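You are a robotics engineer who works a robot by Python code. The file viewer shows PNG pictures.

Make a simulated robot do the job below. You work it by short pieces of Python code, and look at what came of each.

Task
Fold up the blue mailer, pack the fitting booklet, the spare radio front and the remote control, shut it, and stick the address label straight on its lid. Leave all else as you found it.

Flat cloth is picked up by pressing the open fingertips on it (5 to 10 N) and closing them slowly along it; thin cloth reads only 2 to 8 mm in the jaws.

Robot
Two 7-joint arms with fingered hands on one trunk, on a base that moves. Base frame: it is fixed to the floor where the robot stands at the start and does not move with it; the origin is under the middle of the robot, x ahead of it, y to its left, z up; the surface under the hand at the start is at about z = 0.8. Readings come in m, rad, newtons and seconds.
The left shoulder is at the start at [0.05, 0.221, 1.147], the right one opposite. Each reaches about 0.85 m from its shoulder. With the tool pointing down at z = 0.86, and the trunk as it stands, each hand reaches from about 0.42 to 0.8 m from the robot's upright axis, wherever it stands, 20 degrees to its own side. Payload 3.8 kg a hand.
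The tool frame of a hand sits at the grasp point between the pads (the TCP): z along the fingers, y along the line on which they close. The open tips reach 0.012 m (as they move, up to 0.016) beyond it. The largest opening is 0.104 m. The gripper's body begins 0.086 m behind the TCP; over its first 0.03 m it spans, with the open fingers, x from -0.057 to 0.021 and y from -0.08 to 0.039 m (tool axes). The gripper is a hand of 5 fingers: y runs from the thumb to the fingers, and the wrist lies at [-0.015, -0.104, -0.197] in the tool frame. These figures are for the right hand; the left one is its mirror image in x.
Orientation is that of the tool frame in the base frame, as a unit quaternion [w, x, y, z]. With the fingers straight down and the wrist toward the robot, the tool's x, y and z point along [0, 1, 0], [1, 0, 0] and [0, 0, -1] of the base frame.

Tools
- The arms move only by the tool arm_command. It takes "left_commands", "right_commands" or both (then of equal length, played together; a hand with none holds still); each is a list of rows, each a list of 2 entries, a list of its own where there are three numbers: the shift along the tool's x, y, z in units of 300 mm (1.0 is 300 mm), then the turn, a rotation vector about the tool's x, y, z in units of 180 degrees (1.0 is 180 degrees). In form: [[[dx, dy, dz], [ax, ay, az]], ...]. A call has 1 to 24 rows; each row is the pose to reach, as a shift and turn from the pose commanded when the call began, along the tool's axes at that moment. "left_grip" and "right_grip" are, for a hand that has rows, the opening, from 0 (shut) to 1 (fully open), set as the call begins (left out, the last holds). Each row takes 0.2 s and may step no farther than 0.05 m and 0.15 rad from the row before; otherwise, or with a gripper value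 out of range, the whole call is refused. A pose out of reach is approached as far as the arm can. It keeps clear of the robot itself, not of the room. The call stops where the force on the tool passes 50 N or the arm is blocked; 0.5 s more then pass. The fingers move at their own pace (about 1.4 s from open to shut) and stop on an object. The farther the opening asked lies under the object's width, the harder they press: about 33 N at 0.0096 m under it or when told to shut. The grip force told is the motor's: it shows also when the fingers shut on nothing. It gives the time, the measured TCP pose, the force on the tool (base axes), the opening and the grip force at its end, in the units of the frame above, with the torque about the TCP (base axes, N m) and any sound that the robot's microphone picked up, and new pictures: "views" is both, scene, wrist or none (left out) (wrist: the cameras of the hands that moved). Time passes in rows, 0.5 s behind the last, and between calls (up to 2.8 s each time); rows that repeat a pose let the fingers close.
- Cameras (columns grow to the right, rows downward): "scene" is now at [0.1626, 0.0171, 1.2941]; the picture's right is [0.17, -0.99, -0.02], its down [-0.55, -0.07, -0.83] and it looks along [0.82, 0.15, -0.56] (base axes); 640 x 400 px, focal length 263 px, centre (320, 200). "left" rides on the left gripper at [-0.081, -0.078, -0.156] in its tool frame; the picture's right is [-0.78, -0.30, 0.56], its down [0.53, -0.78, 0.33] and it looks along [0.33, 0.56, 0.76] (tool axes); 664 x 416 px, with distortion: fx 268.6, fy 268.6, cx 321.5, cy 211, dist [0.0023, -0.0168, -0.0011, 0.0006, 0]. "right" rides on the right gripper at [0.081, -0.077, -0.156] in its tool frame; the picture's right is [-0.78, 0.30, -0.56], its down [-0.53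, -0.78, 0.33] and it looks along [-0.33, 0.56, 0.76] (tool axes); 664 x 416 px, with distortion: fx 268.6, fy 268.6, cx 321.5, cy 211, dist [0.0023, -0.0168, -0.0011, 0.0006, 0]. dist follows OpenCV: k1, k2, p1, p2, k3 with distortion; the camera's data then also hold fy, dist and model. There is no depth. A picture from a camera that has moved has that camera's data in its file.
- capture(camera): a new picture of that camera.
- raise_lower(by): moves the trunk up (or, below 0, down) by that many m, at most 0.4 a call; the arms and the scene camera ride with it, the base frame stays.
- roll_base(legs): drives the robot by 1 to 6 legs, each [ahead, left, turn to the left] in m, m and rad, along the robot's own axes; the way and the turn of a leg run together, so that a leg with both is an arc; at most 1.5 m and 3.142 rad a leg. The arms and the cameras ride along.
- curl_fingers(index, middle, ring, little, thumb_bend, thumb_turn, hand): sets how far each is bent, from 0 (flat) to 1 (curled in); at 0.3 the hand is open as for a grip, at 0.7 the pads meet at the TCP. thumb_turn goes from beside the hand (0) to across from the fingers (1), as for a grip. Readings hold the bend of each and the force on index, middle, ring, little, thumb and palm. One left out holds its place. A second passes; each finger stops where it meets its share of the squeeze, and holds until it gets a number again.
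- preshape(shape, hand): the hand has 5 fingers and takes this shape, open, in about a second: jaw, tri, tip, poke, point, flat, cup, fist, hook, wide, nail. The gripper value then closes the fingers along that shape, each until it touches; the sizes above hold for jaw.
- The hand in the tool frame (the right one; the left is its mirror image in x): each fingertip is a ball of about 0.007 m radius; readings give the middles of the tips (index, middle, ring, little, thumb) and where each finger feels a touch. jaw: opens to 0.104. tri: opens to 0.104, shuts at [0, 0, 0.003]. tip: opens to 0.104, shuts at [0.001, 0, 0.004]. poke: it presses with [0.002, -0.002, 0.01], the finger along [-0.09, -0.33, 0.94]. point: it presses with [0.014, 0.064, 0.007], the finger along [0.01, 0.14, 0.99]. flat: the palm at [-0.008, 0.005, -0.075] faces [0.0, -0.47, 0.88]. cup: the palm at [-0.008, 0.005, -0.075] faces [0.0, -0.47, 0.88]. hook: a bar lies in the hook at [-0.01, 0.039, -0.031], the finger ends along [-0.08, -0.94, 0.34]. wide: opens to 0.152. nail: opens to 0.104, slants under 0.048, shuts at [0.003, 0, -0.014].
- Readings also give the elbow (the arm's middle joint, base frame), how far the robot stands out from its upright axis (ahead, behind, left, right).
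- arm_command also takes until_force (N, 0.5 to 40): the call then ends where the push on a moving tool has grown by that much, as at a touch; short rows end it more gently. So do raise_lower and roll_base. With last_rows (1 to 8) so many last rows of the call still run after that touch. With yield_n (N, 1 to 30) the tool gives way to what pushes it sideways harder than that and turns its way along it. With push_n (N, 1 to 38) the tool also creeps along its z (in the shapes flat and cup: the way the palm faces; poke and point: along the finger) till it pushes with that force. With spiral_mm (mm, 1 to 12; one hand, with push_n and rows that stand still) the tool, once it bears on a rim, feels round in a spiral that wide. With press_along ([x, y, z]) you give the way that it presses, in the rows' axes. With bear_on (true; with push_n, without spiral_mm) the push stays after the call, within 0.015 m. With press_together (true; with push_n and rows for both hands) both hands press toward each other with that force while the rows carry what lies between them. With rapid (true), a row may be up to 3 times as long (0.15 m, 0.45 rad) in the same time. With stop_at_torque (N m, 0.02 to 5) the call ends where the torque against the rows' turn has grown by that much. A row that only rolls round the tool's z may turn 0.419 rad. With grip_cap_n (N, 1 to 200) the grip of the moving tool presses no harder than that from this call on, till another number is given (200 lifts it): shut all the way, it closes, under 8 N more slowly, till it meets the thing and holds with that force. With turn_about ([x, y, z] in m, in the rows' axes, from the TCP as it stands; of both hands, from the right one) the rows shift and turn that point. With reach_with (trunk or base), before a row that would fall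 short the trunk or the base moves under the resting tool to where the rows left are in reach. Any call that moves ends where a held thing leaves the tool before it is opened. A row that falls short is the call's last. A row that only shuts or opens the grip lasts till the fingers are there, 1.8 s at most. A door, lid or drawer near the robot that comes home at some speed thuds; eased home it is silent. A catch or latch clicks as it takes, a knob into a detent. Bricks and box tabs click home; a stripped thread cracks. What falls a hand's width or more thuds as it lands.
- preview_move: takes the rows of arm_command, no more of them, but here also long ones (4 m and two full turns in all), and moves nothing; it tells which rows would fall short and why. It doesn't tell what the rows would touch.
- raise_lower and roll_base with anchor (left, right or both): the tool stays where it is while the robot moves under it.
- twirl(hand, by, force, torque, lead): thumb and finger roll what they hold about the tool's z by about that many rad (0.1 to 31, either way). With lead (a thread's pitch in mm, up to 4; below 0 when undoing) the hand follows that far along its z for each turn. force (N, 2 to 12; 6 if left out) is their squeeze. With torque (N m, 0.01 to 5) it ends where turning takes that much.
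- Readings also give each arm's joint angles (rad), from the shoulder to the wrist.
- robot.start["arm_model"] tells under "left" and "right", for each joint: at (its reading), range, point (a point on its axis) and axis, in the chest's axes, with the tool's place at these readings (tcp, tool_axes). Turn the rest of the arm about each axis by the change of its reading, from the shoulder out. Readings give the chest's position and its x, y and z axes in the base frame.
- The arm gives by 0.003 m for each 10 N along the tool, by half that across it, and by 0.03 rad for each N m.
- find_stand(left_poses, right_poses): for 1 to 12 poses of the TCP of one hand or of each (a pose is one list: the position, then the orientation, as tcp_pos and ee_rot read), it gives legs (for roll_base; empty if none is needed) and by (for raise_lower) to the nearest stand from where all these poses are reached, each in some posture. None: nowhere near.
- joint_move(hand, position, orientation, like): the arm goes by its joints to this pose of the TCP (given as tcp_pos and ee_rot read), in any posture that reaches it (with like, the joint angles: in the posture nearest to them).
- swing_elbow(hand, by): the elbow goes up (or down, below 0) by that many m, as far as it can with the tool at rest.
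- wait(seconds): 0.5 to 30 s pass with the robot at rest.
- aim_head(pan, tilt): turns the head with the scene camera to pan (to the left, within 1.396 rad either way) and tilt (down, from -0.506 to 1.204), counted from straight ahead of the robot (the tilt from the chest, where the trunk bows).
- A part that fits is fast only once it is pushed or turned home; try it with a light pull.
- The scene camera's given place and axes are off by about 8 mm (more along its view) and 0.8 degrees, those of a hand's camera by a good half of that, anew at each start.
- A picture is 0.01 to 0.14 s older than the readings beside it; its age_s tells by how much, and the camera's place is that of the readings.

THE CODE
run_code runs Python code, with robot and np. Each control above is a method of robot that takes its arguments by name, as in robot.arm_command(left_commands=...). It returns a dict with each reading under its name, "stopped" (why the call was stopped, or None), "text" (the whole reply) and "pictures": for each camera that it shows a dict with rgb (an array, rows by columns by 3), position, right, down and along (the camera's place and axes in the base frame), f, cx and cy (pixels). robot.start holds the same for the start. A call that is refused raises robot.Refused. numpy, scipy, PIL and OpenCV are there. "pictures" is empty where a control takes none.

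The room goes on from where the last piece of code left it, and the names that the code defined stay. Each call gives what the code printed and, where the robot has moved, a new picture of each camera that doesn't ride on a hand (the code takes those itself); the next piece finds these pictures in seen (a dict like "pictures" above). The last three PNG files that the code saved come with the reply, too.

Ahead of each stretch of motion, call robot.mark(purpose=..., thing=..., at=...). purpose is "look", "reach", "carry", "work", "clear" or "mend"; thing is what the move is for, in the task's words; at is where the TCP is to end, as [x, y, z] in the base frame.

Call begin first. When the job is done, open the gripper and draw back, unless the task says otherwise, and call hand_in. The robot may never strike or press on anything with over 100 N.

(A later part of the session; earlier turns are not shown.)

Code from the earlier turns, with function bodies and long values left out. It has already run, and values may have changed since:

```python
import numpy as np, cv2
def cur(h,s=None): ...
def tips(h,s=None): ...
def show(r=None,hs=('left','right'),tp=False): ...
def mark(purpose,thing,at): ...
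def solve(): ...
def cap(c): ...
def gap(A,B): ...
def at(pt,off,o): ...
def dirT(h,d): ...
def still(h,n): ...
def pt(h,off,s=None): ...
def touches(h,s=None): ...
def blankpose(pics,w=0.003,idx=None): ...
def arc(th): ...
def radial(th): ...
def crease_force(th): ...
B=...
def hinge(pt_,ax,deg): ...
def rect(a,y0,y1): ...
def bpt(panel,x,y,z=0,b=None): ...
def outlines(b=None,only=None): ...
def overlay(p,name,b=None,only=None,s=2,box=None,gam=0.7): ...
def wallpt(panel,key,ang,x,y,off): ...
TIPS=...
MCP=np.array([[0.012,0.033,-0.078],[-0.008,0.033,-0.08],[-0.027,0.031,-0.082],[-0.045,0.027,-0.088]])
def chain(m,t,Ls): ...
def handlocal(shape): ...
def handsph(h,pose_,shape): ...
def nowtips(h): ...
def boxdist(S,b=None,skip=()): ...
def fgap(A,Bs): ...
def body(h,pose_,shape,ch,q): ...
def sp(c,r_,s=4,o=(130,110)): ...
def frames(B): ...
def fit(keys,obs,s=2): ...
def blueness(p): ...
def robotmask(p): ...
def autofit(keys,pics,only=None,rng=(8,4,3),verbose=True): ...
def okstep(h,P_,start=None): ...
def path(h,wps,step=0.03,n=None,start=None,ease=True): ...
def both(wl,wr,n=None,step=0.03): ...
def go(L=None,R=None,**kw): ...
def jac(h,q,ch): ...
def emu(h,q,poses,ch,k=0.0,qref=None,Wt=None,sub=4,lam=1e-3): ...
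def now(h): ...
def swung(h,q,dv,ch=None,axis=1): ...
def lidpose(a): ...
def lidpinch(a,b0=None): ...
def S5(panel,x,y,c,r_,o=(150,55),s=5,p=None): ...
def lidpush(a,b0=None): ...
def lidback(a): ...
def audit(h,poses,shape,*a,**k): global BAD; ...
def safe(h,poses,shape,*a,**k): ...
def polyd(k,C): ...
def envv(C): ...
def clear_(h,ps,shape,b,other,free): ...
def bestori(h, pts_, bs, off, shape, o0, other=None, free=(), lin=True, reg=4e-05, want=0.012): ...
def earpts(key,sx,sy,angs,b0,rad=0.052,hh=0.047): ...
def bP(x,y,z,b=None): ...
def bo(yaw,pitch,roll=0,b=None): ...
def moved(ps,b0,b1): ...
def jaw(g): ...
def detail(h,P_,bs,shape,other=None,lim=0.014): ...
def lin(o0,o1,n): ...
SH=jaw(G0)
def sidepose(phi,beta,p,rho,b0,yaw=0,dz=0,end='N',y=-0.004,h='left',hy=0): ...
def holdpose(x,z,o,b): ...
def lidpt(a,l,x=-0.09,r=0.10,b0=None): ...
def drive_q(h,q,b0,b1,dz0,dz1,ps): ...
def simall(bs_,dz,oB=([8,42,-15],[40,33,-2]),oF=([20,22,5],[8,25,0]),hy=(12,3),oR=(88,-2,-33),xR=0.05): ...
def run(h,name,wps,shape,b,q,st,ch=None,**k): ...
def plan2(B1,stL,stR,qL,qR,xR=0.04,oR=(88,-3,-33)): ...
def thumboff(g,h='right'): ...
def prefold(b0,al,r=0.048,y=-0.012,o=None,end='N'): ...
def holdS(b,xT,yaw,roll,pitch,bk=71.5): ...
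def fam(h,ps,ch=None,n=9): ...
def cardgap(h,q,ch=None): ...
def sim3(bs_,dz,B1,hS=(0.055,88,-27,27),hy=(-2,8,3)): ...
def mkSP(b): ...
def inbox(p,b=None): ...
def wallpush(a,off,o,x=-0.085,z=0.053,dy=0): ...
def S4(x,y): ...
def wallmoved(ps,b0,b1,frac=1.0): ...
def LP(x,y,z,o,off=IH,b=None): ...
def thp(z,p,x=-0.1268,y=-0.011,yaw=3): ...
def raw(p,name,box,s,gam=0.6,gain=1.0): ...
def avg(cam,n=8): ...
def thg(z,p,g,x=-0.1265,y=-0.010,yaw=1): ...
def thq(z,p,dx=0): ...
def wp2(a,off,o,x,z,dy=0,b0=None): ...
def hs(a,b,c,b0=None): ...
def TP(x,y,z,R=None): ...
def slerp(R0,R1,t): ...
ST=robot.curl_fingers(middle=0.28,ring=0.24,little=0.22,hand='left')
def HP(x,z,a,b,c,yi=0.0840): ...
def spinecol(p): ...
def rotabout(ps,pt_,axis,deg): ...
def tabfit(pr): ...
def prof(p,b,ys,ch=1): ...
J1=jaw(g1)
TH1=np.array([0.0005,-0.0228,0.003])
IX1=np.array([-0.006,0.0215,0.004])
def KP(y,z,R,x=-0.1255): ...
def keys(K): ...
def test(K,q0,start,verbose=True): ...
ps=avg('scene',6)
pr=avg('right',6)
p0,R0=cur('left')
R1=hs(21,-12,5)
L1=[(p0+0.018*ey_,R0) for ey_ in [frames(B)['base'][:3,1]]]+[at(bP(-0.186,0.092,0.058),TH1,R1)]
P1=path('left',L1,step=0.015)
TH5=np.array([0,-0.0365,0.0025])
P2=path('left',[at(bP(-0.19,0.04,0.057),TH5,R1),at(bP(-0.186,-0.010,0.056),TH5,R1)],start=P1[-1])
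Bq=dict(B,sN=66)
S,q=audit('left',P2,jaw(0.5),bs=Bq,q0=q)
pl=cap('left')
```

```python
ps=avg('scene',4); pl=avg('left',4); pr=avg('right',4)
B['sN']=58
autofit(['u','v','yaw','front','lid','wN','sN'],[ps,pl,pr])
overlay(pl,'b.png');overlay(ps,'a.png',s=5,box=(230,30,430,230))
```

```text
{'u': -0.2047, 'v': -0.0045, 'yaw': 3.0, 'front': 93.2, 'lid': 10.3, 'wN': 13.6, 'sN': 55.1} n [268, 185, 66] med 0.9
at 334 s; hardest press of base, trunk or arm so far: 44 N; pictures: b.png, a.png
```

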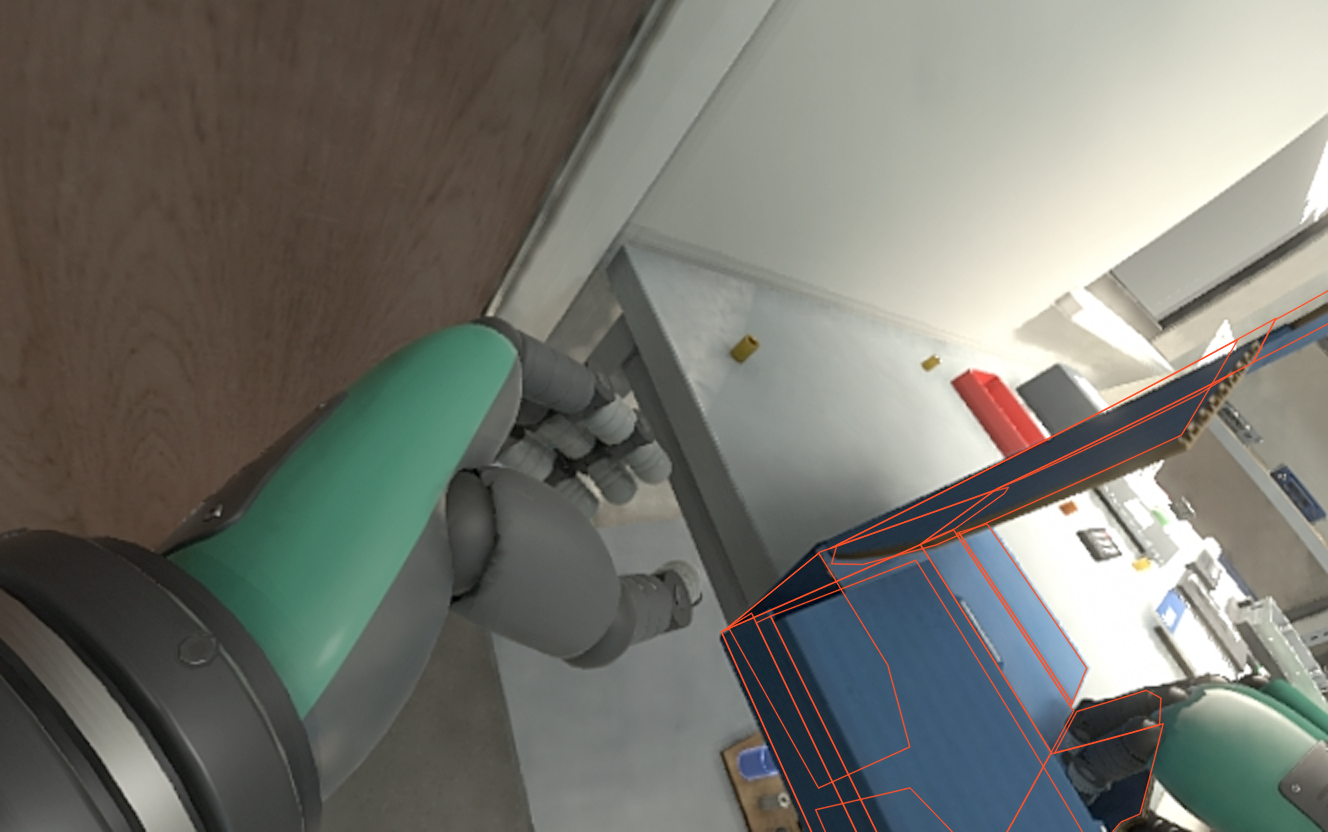

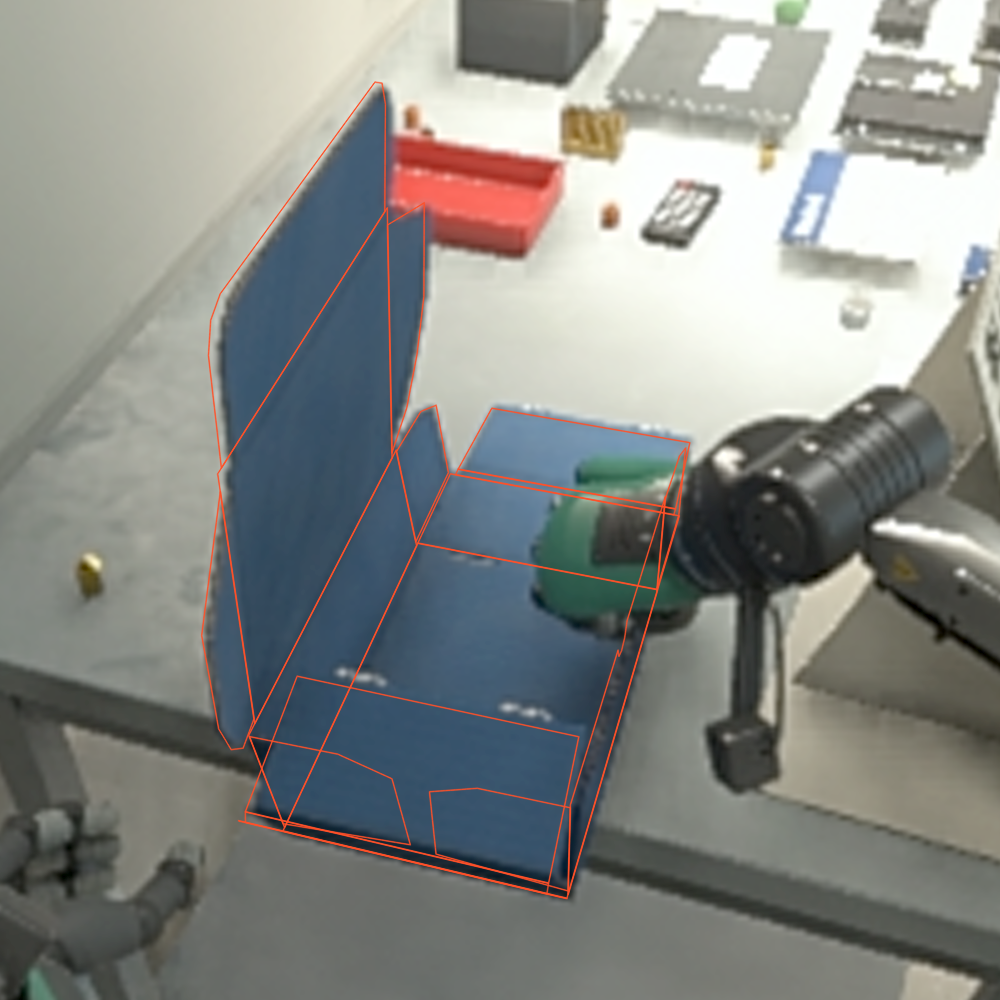

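```python
B['lid']=12;B['wN']=10;B['sN']=56
P2=path('left',[at(bP(-0.195,0.05,0.05),TH5,R1),at(bP(-0.190,-0.010,0.040),TH5,R1)])
S,q=audit('left',P2,jaw(0.5),bs=B)
assert not BAD
mark('reach','blue mailer',P2[-1][0])
go(L=P2,left_grip=0.5)
ST=robot.curl_fingers(index=0.19,middle=0.19,ring=0.19,little=0.19,hand='left')
show(tp=True);print(ST['left_fingertips']);print(np.round([inbox(t) for t in tips('left')],4))
pl=cap('left');overlay(pl,'a.png')
```

```text
left err 0.000 {} min|j6| 0.73 limit j7 0.42 q [-0.28  0.05 -0.52  1.93 -1.18 -0.78  2.58]
t 336.3 stopped: None []
  left [-0.3932  0.0114  0.0405] [ 95.  -12.6 -68.3] F [ 0.2 -0.5  0.2] gap 0.0933 ff [0.0, 0.0, 0.1, 0.0, 0.0, 0.0] elb [-0.91  0.03  0.13] [('left_mean force', [-0.02, 0.14, 0.01])]
   tips [[-0.3858, 0.0848, 0.0438], [-0.3879, 0.0868, 0.0243], [-0.4015, 0.0859, 0.0096], [-0.4245, 0.0773, 0.0005], [-0.394, -0.0225, 0.0425]] bend [0.2, 0.19, 0.19, 0.19, 0.47, 0.99]
  right [-0.1629 -0.0716  0.0468] [ 95.5  -7.9 -34.4] F [ 0.7 -2.1 15.3] gap 0.0 ff [17.3, 9.5, 5.5, 0.1, 35.2, 0.0] elb [-0.45 -0.43  0.24] [('right_mean force', [-0.14, -2.51, 14.61]), ('right_touch', [[0.006, -0.0015, 0.0042], [-0.0085, -0.0034, 0.0041], [-0.0277, -0.0033, 0.001], None, [-0.0012, -0.0049, 0.0028]])]
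   tips [[-0.1652, -0.0704, 0.0414], [-0.1543, -0.0692, 0.0484], [-0.1401, -0.0669, 0.0626], [-0.1349, -0.0655, 0.081], [-0.1604, -0.0819, 0.0455]] bend [0.71, 0.71, 0.71, 0.72, 0.7, 1.0]
[[-0.0081, 0.0732, -0.0046], [0.0107, 0.0765, 0.0002], [0.0294, 0.0753, -0.0069], [0.0466, 0.0648, -0.0236], [-0.0004, -0.0338, 0.0032]]
[[-0.1762  0.0987  0.0423]
 [-0.1782  0.1008  0.0228]
 [-0.1918  0.1008  0.0081]
 [-0.2152  0.0934 -0.001 ]
 [-0.1901 -0.0079  0.041 ]]
at 336 s; hardest press of base, trunk or arm so far: 44 N; pictures: scene, a.png
```

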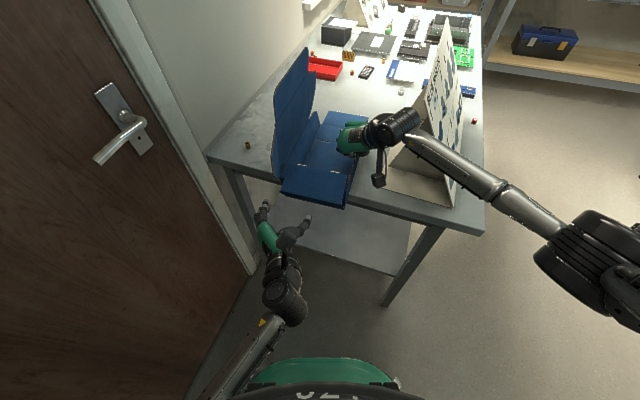

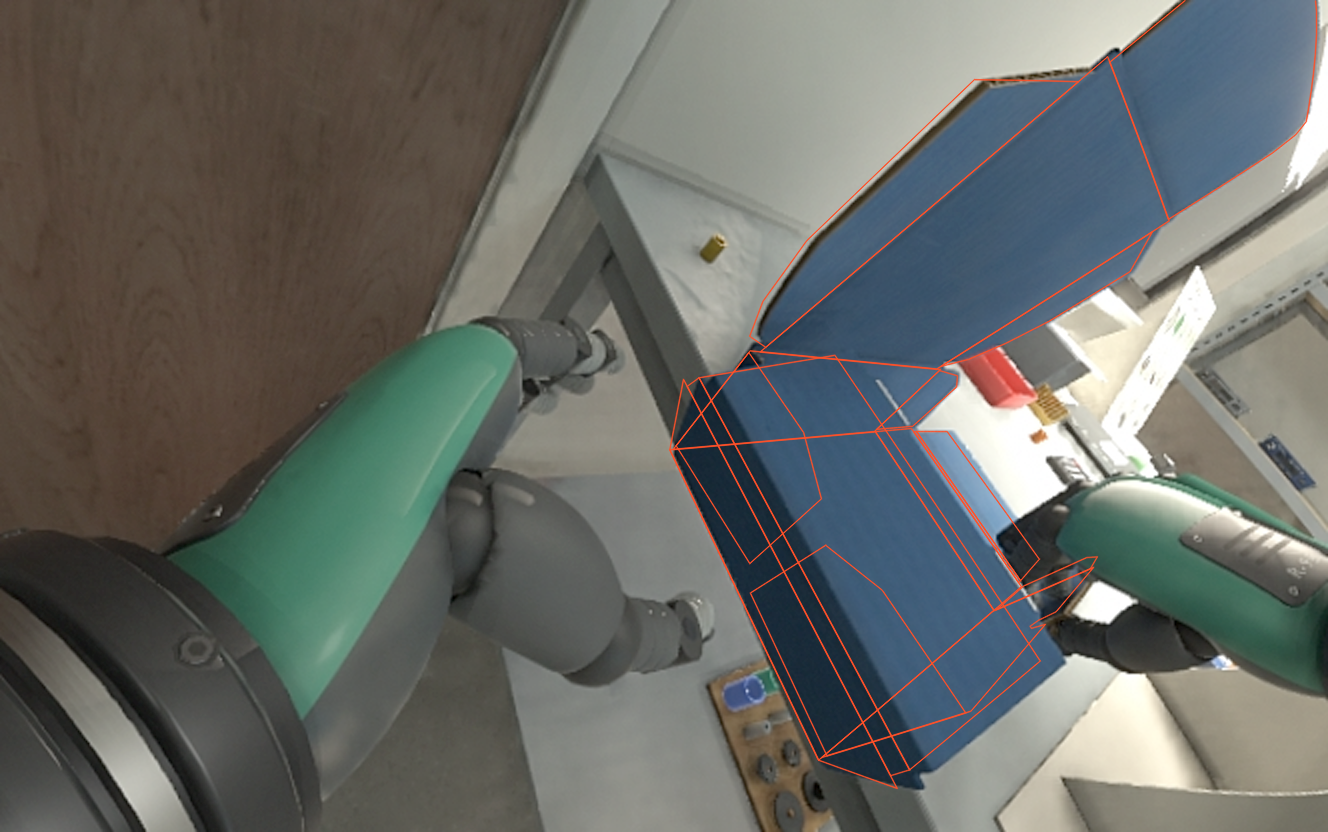

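```python
THn=np.array(ST['left_fingertips'][4]);IXn=np.array(ST['left_fingertips'][0]);JN=nowtips('left')
Rb=frames(B)['base'][:3,:3];ex,ey,ez=Rb.T
print('right TCP box',inbox(cur('right')[0]).round(4), [inbox(t).round(4) for t in tips('right')])
R2=hs(21,-15,6)
d=Rb.T@R2@(IXn-THn);print('index-thumb',d.round(4))
def thw(s,y,rho=0.055):
    s=np.radians(s);return bP(-0.117-rho*np.cos(s)-0.0085*np.sin(s),y,rho*np.sin(s)-0.0085*np.cos(s))
yT=0.084-d[1];print('thumb y',yT)
wp=[at(thw(58,yT+0.014),THn,R2),at(thw(72,yT+0.014),THn,R2),at(thw(83,yT+0.012),THn,R2),at(thw(86,yT),THn,R2),at(thw(90,yT),THn,R2)]
P3=path('left',wp,step=0.011)
S,q=audit('left',P3,JN,bs=dict(B,sN=90),lim=0.01);print(len(P3))
for p in P3: print(inbox(p[0]+p[1]@THn).round(3),inbox(p[0]+p[1]@IXn).round(3))
```

```text
right TCP box [ 0.0381 -0.0692  0.0453] [array([ 0.0358, -0.068 ,  0.0399]), array([ 0.0468, -0.0673,  0.0469]), array([ 0.0611, -0.0657,  0.0611]), array([ 0.0664, -0.0646,  0.0795]), array([ 0.04  , -0.0796,  0.044 ])]
index-thumb [ 0.0195  0.1058 -0.0005]
thumb y -0.021777137001173494
left err 0.000 {'back': (-0.008, 'f0tip', 7), 'lid': (0.004, 'f0tip', 7), 'eBN': (-0.006, 'f0tip', 7), 'sN': (-0.001, 'thumbtip', 7), 's1N': (0.008, 'thumbtip', 7), 'wN': (0.006, 'f0', 7), 'eFN': (0.005, 'thumbtip', 7)} min|j6| 0.83 limit j7 0.38 q [-0.02  0.07 -0.6   1.79 -0.99 -0.86  2.52]
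8
[-0.183 -0.008  0.041] [-0.168  0.099  0.042]
[-0.172 -0.008  0.041] [-0.156  0.098  0.042]
[-0.162 -0.008  0.042] [-0.144  0.098  0.042]
[-0.152 -0.008  0.042] [-0.133  0.098  0.042]
[-0.143 -0.008  0.049] [-0.124  0.098  0.048]
[-0.133 -0.009  0.053] [-0.113  0.096  0.053]
[-0.13  -0.02   0.054] [-0.111  0.085  0.054]
[-0.126 -0.022  0.055] [-0.106  0.084  0.055]
at 336 s; hardest press of base, trunk or arm so far: 44 N; pictures: none, as the robot has not moved
```

```python
P3=path('left',[at(thw(58,yT+0.014),THn,R2)],step=0.015)
P3+=[at(thw(s,yT+dy),THn,R2) for s,dy in ((68,0.014),(78,0.014),(85,0.014),(87,0.012),(87.5,0.006),(88,0.0),(90,0))]
pR,RR=cur('right')
PR=[(pR-0.0028*ey*min(1,(i+1)/4),RR) for i in range(len(P3))]
mark('work','blue mailer',P3[-1][0])
go(L=P3,R=PR);show(tp=True);print(np.round([inbox(t) for t in tips('left')],4))
ps=avg('scene',4); pl=avg('left',4); pr=avg('right',4)
B.update(sN=88,back=88,front=89)
autofit(['u','v','yaw','front','lid','wN'],[ps,pl,pr])
overlay(pl,'b.png');overlay(pr,'c.png');overlay(ps,'a.png',s=5,box=(230,30,430,230))
```

```text
t 338.8 stopped: None []
  left [-0.327  0.002  0.054] [ 94.4 -15.1 -67.9] F [-6.   2.6  0.9] gap 0.0905 ff [2.6, 0.0, 0.1, 0.0, 3.5, 0.1] elb [-0.84  0.04  0.12] [('left_touch', [[-0.0095, 0.0621, -0.0112], None, None, None, [-0.0019, -0.0379, 0.0116]])]
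   tips [[-0.3158, 0.0729, 0.0558], [-0.3181, 0.0767, 0.0365], [-0.3318, 0.0763, 0.0219], [-0.3552, 0.0687, 0.013], [-0.3304, -0.0306, 0.0544]] bend [0.22, 0.19, 0.19, 0.19, 0.39, 1.0]
  right [-0.1623 -0.0728  0.045 ] [ 95.4  -7.7 -34.4] F [ 2.7  0.7 13.3] gap 0.0 ff [19.1, 9.8, 4.8, 0.0, 34.0, 0.0] elb [-0.45 -0.43  0.24] [('right_touch', [[0.0063, -0.0021, 0.0033], [-0.0076, -0.0018, 0.0041], [-0.0275, -0.0035, 0.0007], None, [-0.0018, -0.005, 0.0033]])]
   tips [[-0.1647, -0.0716, 0.0396], [-0.1538, -0.0704, 0.0466], [-0.1395, -0.0681, 0.0608], [-0.1343, -0.0667, 0.0792], [-0.16, -0.0814, 0.0441]] bend [0.71, 0.71, 0.71, 0.72, 0.7, 1.0]
[[-0.1068  0.0832  0.0543]
 [-0.109   0.0871  0.035 ]
 [-0.1227  0.0875  0.0204]
 [-0.1465  0.0811  0.0115]
 [-0.1269 -0.0194  0.0529]]
{'u': -0.2058, 'v': -0.0054, 'yaw': 3.4, 'front': 91.9, 'lid': 11.0, 'wN': 23.9} n [174, 71, 83] med 0.66
at 339 s; hardest press of base, trunk or arm so far: 44 N; pictures: scene, b.png, c.png, a.png
```

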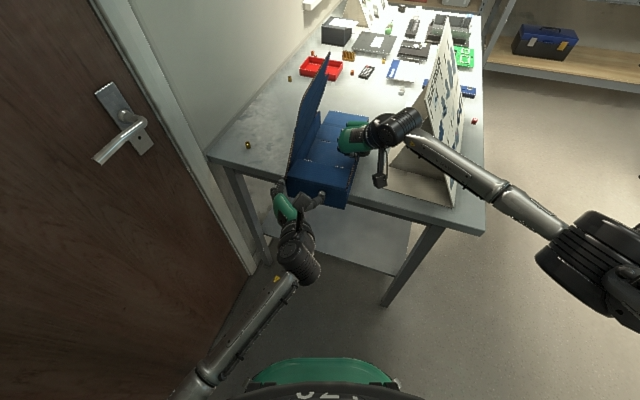

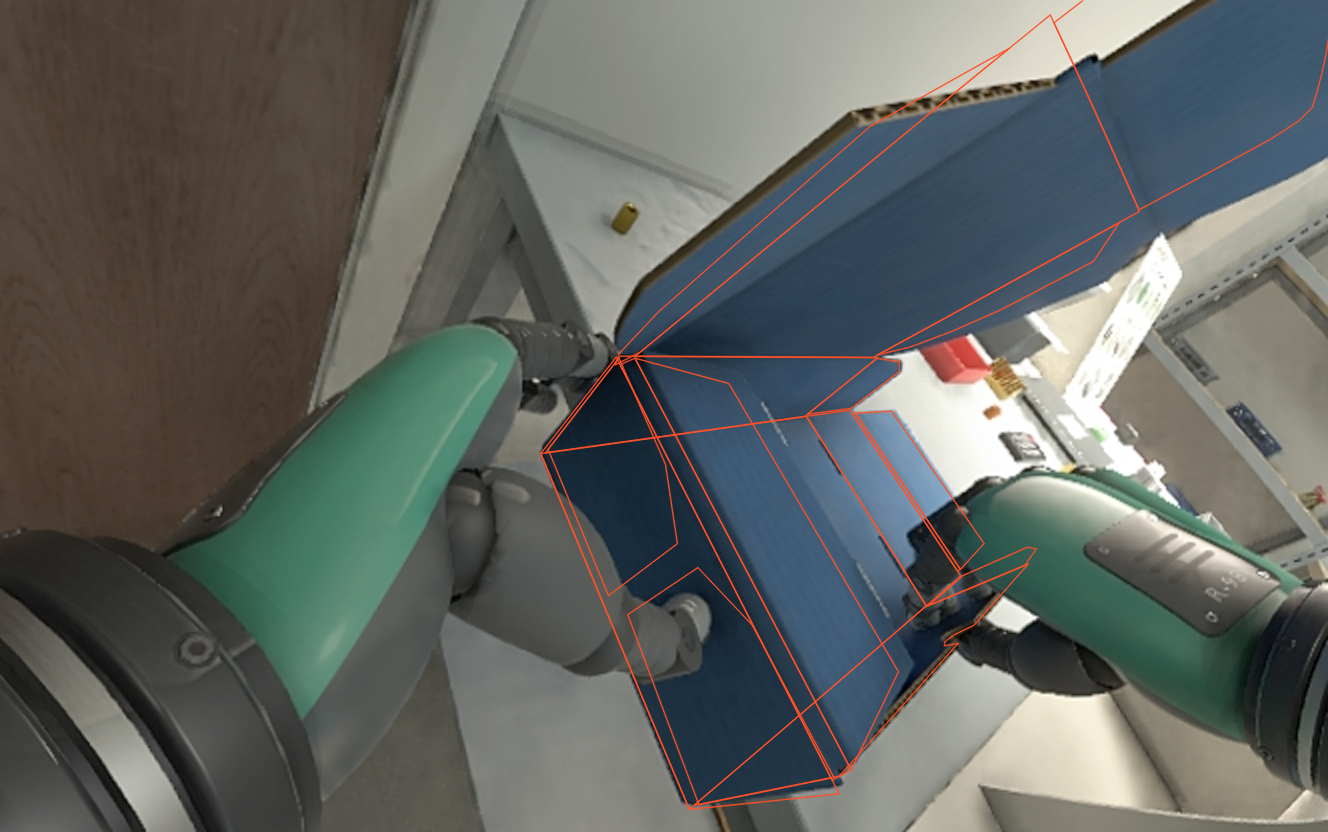

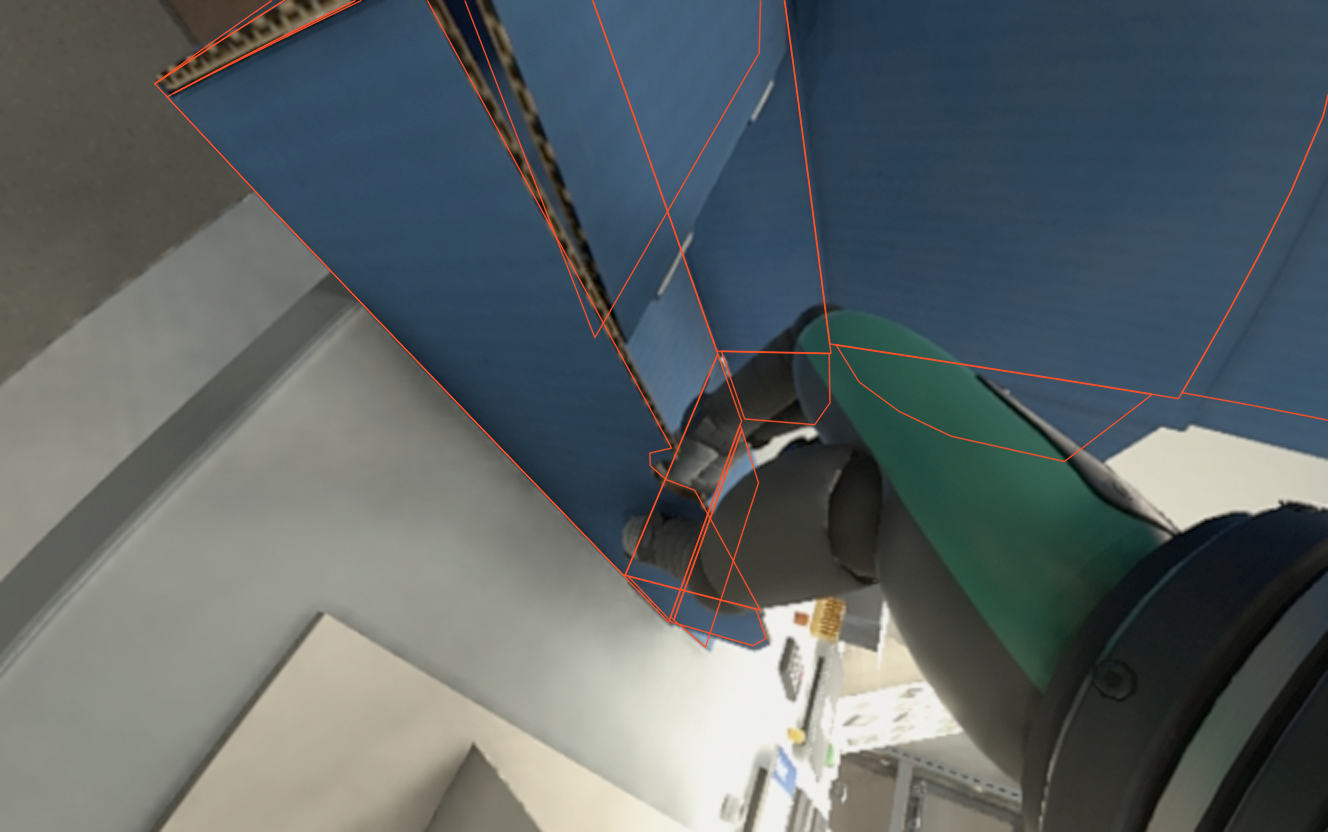

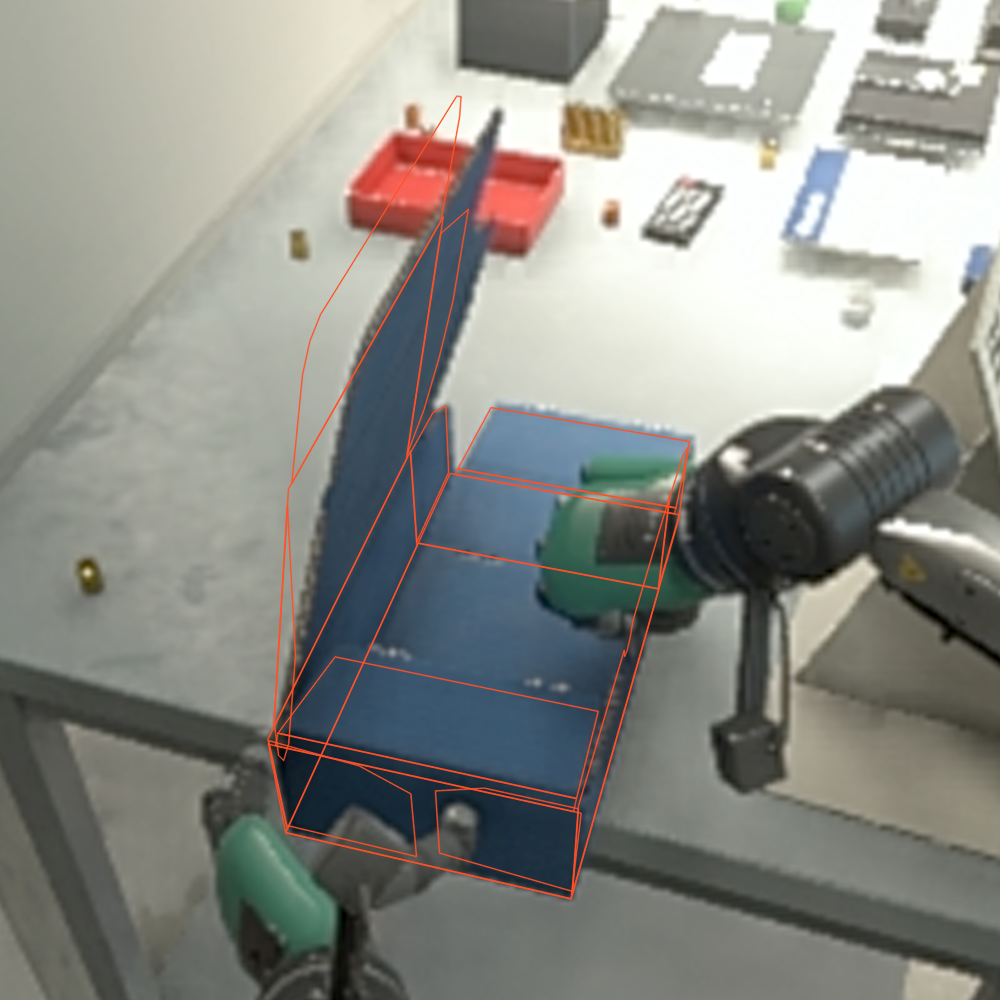

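```python
B.update(lid=18,wN=10,s1N=47,s2N=47,sN=89)
autofit(['u','v','yaw','front','lid','wN','tuck','s2N'],[ps,pl,pr])
overlay(pl,'b.png',s=5,box=(260,150,480,410));overlay(pr,'c.png');raw(pl,'a.png',(260,150,480,410),5,0.5)
```

```text
{'u': -0.2058, 'v': -0.0054, 'yaw': 3.4, 'front': 91.9, 'lid': 18.6, 'wN': 10.6, 'tuck': -6.3, 's2N': 49.5} n [217, 98, 88] med 0.72
at 339 s; hardest press of base, trunk or arm so far: 44 N; pictures: b.png, c.png, a.png
```

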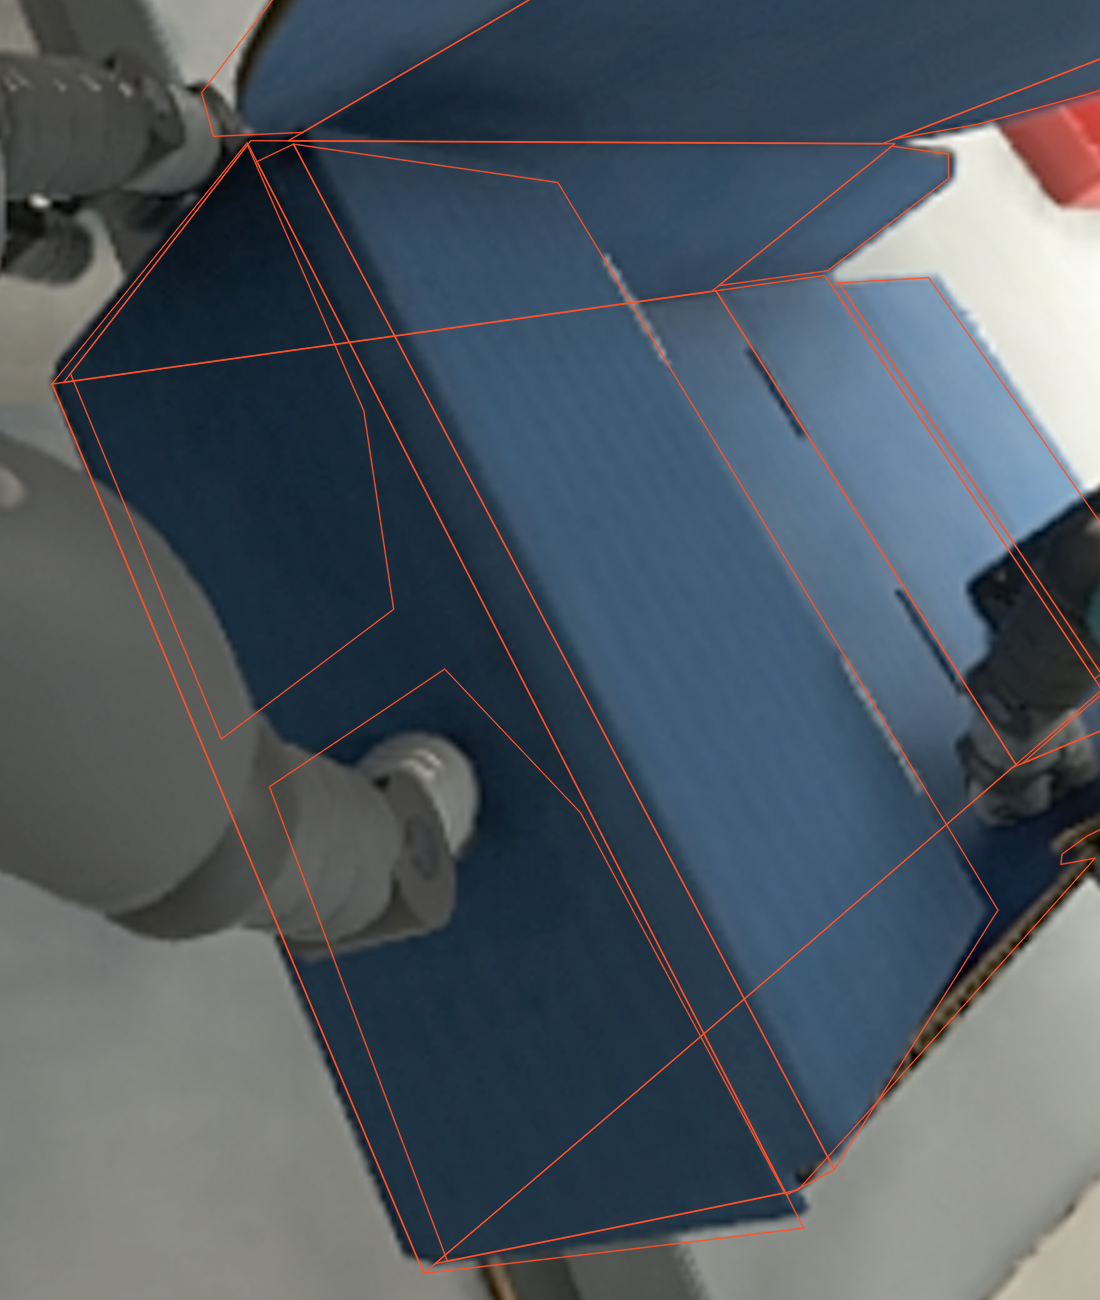

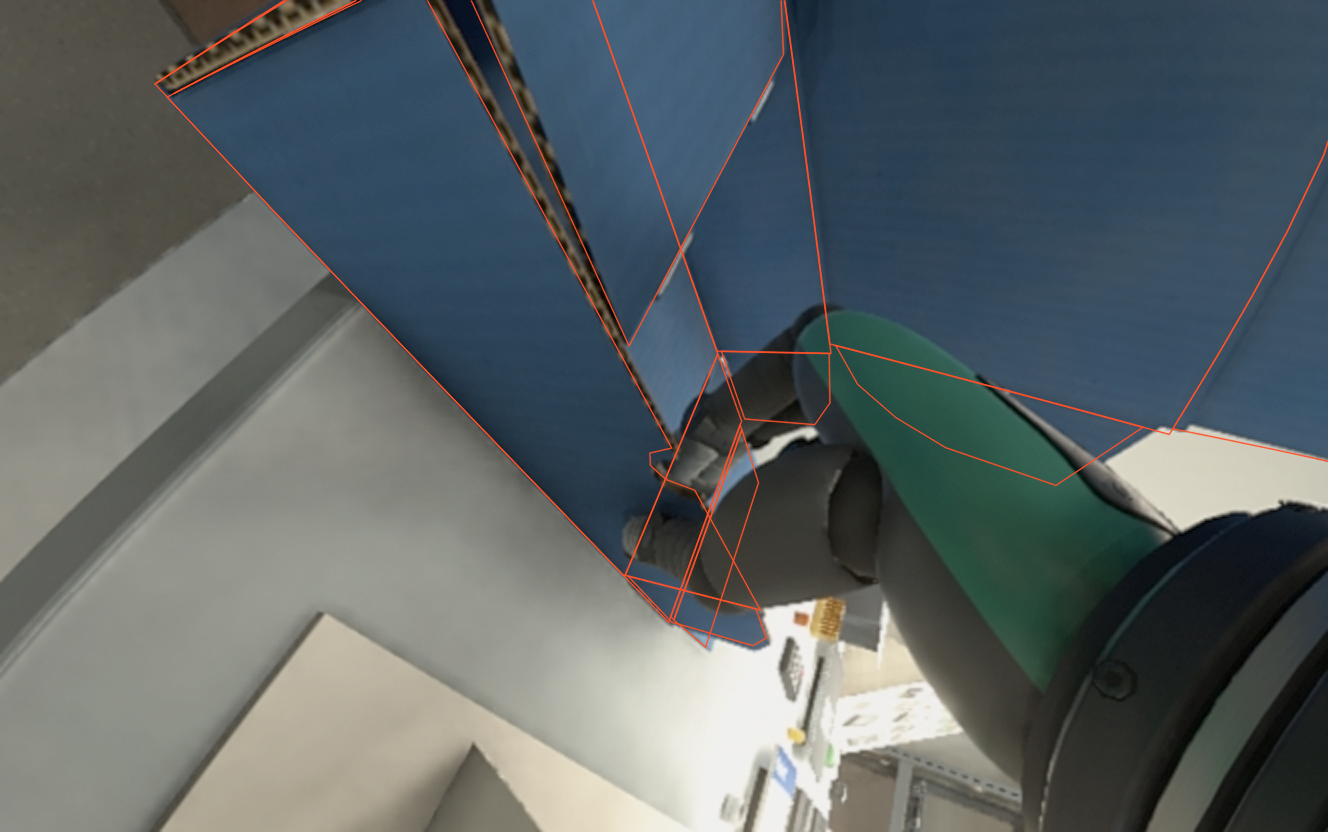

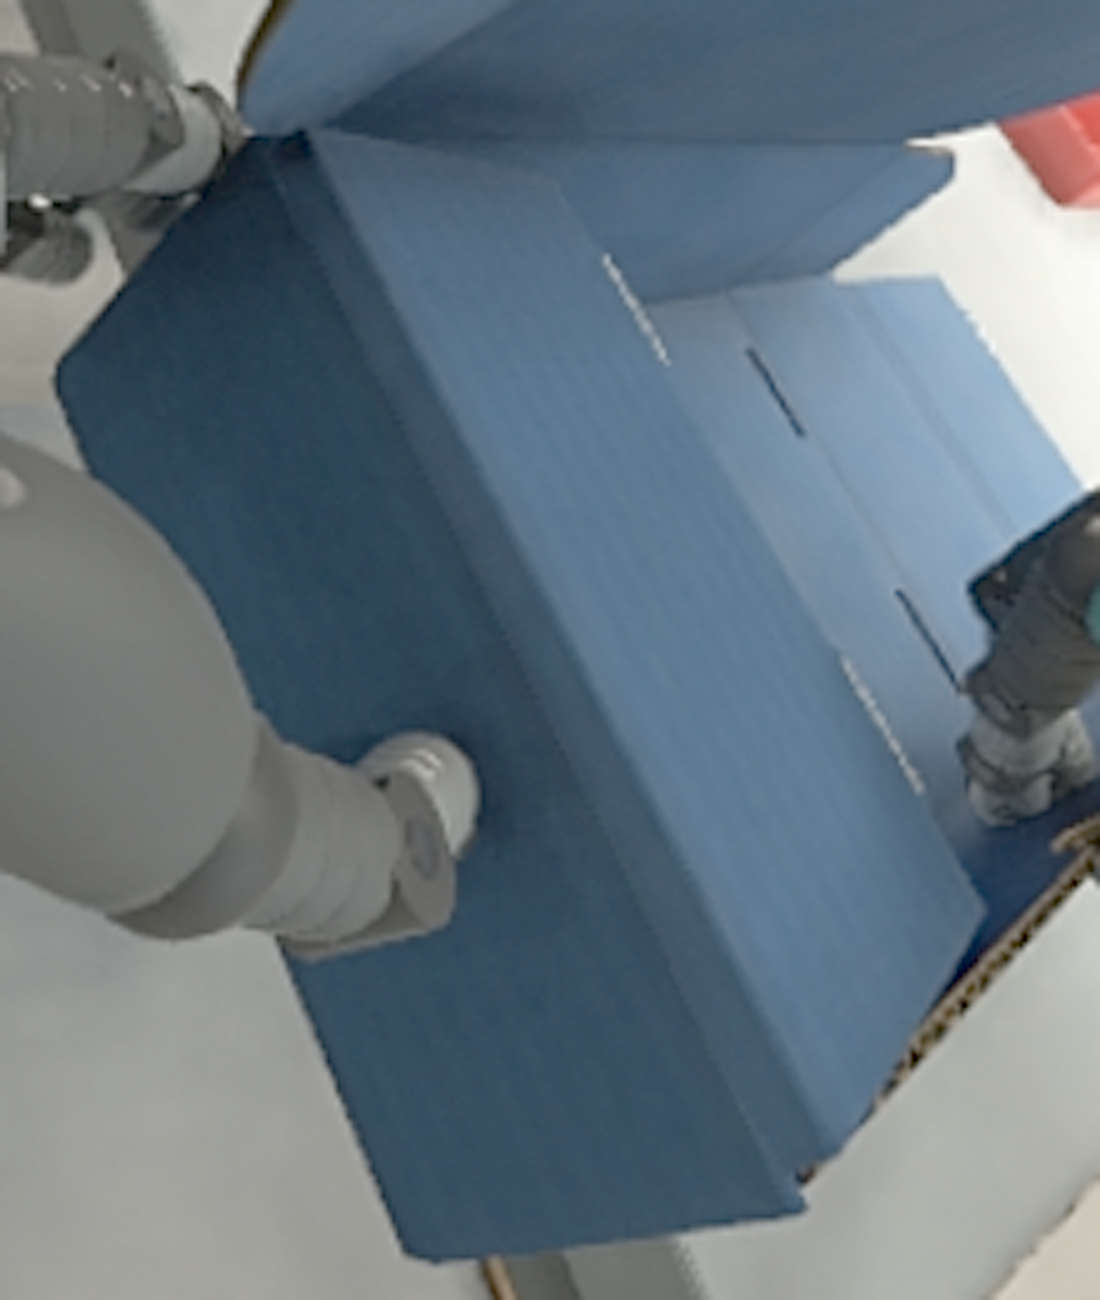

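```python
B.update(back=91,lid=14.5,tuck=-3,s1N=48,s2N=48)
Rb=frames(B)['base'][:3,:3];ex,ey,ez=Rb.T
p0,R0=cur('left');NT=np.array([-0.0019,-0.0379,0.0116]);c0=p0+R0@NT;print(inbox(c0))
R3=hs(21,16,0)
P4=[at(c0+0.002*ex,NT,R0)]+[at(c0+0.003*ex,NT,slerp(R0,R3,t)) for t in (0.12,0.33,0.57,0.81,1)]
S,q=audit('left',P4,nowtips('left'),bs=B,lim=0.01)
for p in P4: print(inbox(p[0]+p[1]@THn).round(3),inbox(p[0]+p[1]@IXn).round(3))
pR,RR=cur('right')
PR=[(pR-0.0035*ey*min(1,(i+1)/2),RR) for i in range(len(P4))]
assert not BAD
mark('work','blue mailer',P4[-1][0])
go(L=P4,R=PR);show(tp=True);print(np.round([inbox(t) for t in tips('left')],4))
ps=avg('scene',4); pl=avg('left',4); pr=avg('right',4)
autofit(['u','v','yaw','front','lid','s2N'],[ps,pl,pr])
overlay(pl,'b.png');overlay(pr,'c.png');overlay(ps,'a.png',s=5,box=(230,30,430,230))
```

```text
[-0.11793302 -0.02494405  0.053758  ]
left err 0.000 {'back': (0.002, 'f0tip', 0), 'lid': (0.009, 'f0tip', 0), 'eFN': (0.004, 'thumbtip', 0), 'eBN': (0.003, 'f1tip', 0), 'sN': (-0.005, 'thumbtip', 1), 's1N': (0.009, 'thumbtip', 0)} min|j6| 0.91 limit j7 0.19 q [ 0.08 -0.21 -0.7   1.48 -1.43 -1.4   2.82]
[-0.123 -0.019  0.055] [-0.103  0.087  0.055]
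[-0.122 -0.019  0.055] [-0.109  0.087  0.056]
[-0.123 -0.02   0.055] [-0.121  0.087  0.058]
[-0.124 -0.021  0.055] [-0.135  0.086  0.061]
[-0.124 -0.022  0.055] [-0.148  0.082  0.063]
[-0.124 -0.023  0.055] [-0.158  0.078  0.065]
t 340.2 stopped: stopped in row 5 (left hand): the held thing left the tool; the commanded pose is now the measured one []
  left [-0.3287  0.0006  0.0552] [ 97.5 -11.  -68.3] F [-1.3 -0.6  0. ] gap 0.0943 ff [0.0, 0.1, 0.0, 0.0, 1.9, 0.0] elb [-0.83  0.01  0.12] [('left_touch', [None, None, None, None, [-0.002, -0.0369, 0.012]])]
  right [-0.1609 -0.0747  0.047 ] [ 95.5  -7.4 -34.6] F [1.3 0.5 3.6] gap 0.0 ff [19.0, 8.8, 4.2, 0.0, 31.9, 0.0] elb [-0.45 -0.43  0.24] [('right_touch', [[0.0063, -0.0007, 0.004], [-0.0091, -0.0024, 0.0043], [-0.0281, -0.0032, 0.0008], None, [-0.001, -0.0057, 0.003]])]
Traceback (most recent call last):
  File "code210", line 12, in <module>
    go(L=P4,R=PR);show(tp=True);print(np.round([inbox(t) for t in tips('left')],4))
    ~~^^^^^^^^^^^
  File "code61", line 6, in go
    if r['stopped'] and not ('until_force' in kw and 'as much as was asked' in r['stopped']): show();raise RuntimeError(r['stopped'])
                                                                                                     ^^^^^^^^^^^^^^^^^^^^^^^^^^^^^^^^
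RuntimeError: stopped in row 5 (left hand): the held thing left the tool; the commanded pose is now the measured one
at 340 s; hardest press of base, trunk or arm so far: 44 N; pictures: scene
```

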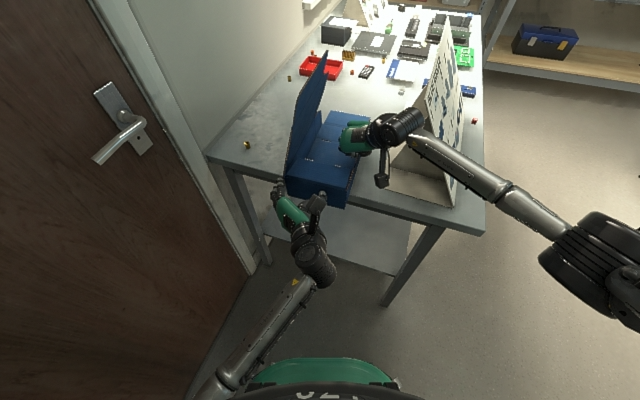

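```python
show(tp=True);print(np.round([inbox(t) for t in tips('left')],4))
ps=avg('scene',4); pl=avg('left',4); pr=avg('right',4)
B.update(lid=11)
autofit(['u','v','yaw','front','lid','s2N','tuck'],[ps,pl,pr])
overlay(pl,'b.png');overlay(pr,'c.png');overlay(ps,'a.png',s=5,box=(230,30,430,230))
```

```text
t 340.2 stopped: stopped in row 5 (left hand): the held thing left the tool; the commanded pose is now the measured one []
  left [-0.3287  0.0006  0.0552] [ 97.5 -11.  -68.3] F [-1.3 -0.6  0. ] gap 0.0943 ff [0.0, 0.1, 0.0, 0.0, 1.9, 0.0] elb [-0.83  0.01  0.12] [('left_touch', [None, None, None, None, [-0.002, -0.0369, 0.012]])]
   tips [[-0.3268, 0.0768, 0.0592], [-0.3289, 0.0763, 0.0398], [-0.3424, 0.0747, 0.0251], [-0.3647, 0.0646, 0.0159], [-0.3276, -0.0336, 0.0551]] bend [0.18, 0.19, 0.19, 0.19, 0.39, 1.0]
  right [-0.1609 -0.0747  0.047 ] [ 95.5  -7.4 -34.6] F [1.3 0.5 3.6] gap 0.0 ff [19.0, 8.8, 4.2, 0.0, 31.9, 0.0] elb [-0.45 -0.43  0.24] [('right_touch', [[0.0063, -0.0007, 0.004], [-0.0091, -0.0024, 0.0043], [-0.0281, -0.0032, 0.0008], None, [-0.001, -0.0057, 0.003]])]
   tips [[-0.1643, -0.073, 0.0395], [-0.152, -0.0712, 0.0486], [-0.1382, -0.07, 0.0629], [-0.1331, -0.0687, 0.0813], [-0.1586, -0.0833, 0.046]] bend [0.71, 0.71, 0.71, 0.72, 0.7, 1.0]
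[[-0.1158  0.0893  0.0577]
 [-0.118   0.0889  0.0383]
 [-0.1316  0.0881  0.0236]
 [-0.1545  0.0793  0.0144]
 [-0.1232 -0.0208  0.0536]]
{'u': -0.2021, 'v': -0.0054, 'yaw': 2.8, 'front': 91.0, 'lid': 11.0, 's2N': 45.3, 'tuck': -0.5} n [214, 114, 80] med 0.75
at 340 s; hardest press of base, trunk or arm so far: 44 N; pictures: b.png, c.png, a.png
```

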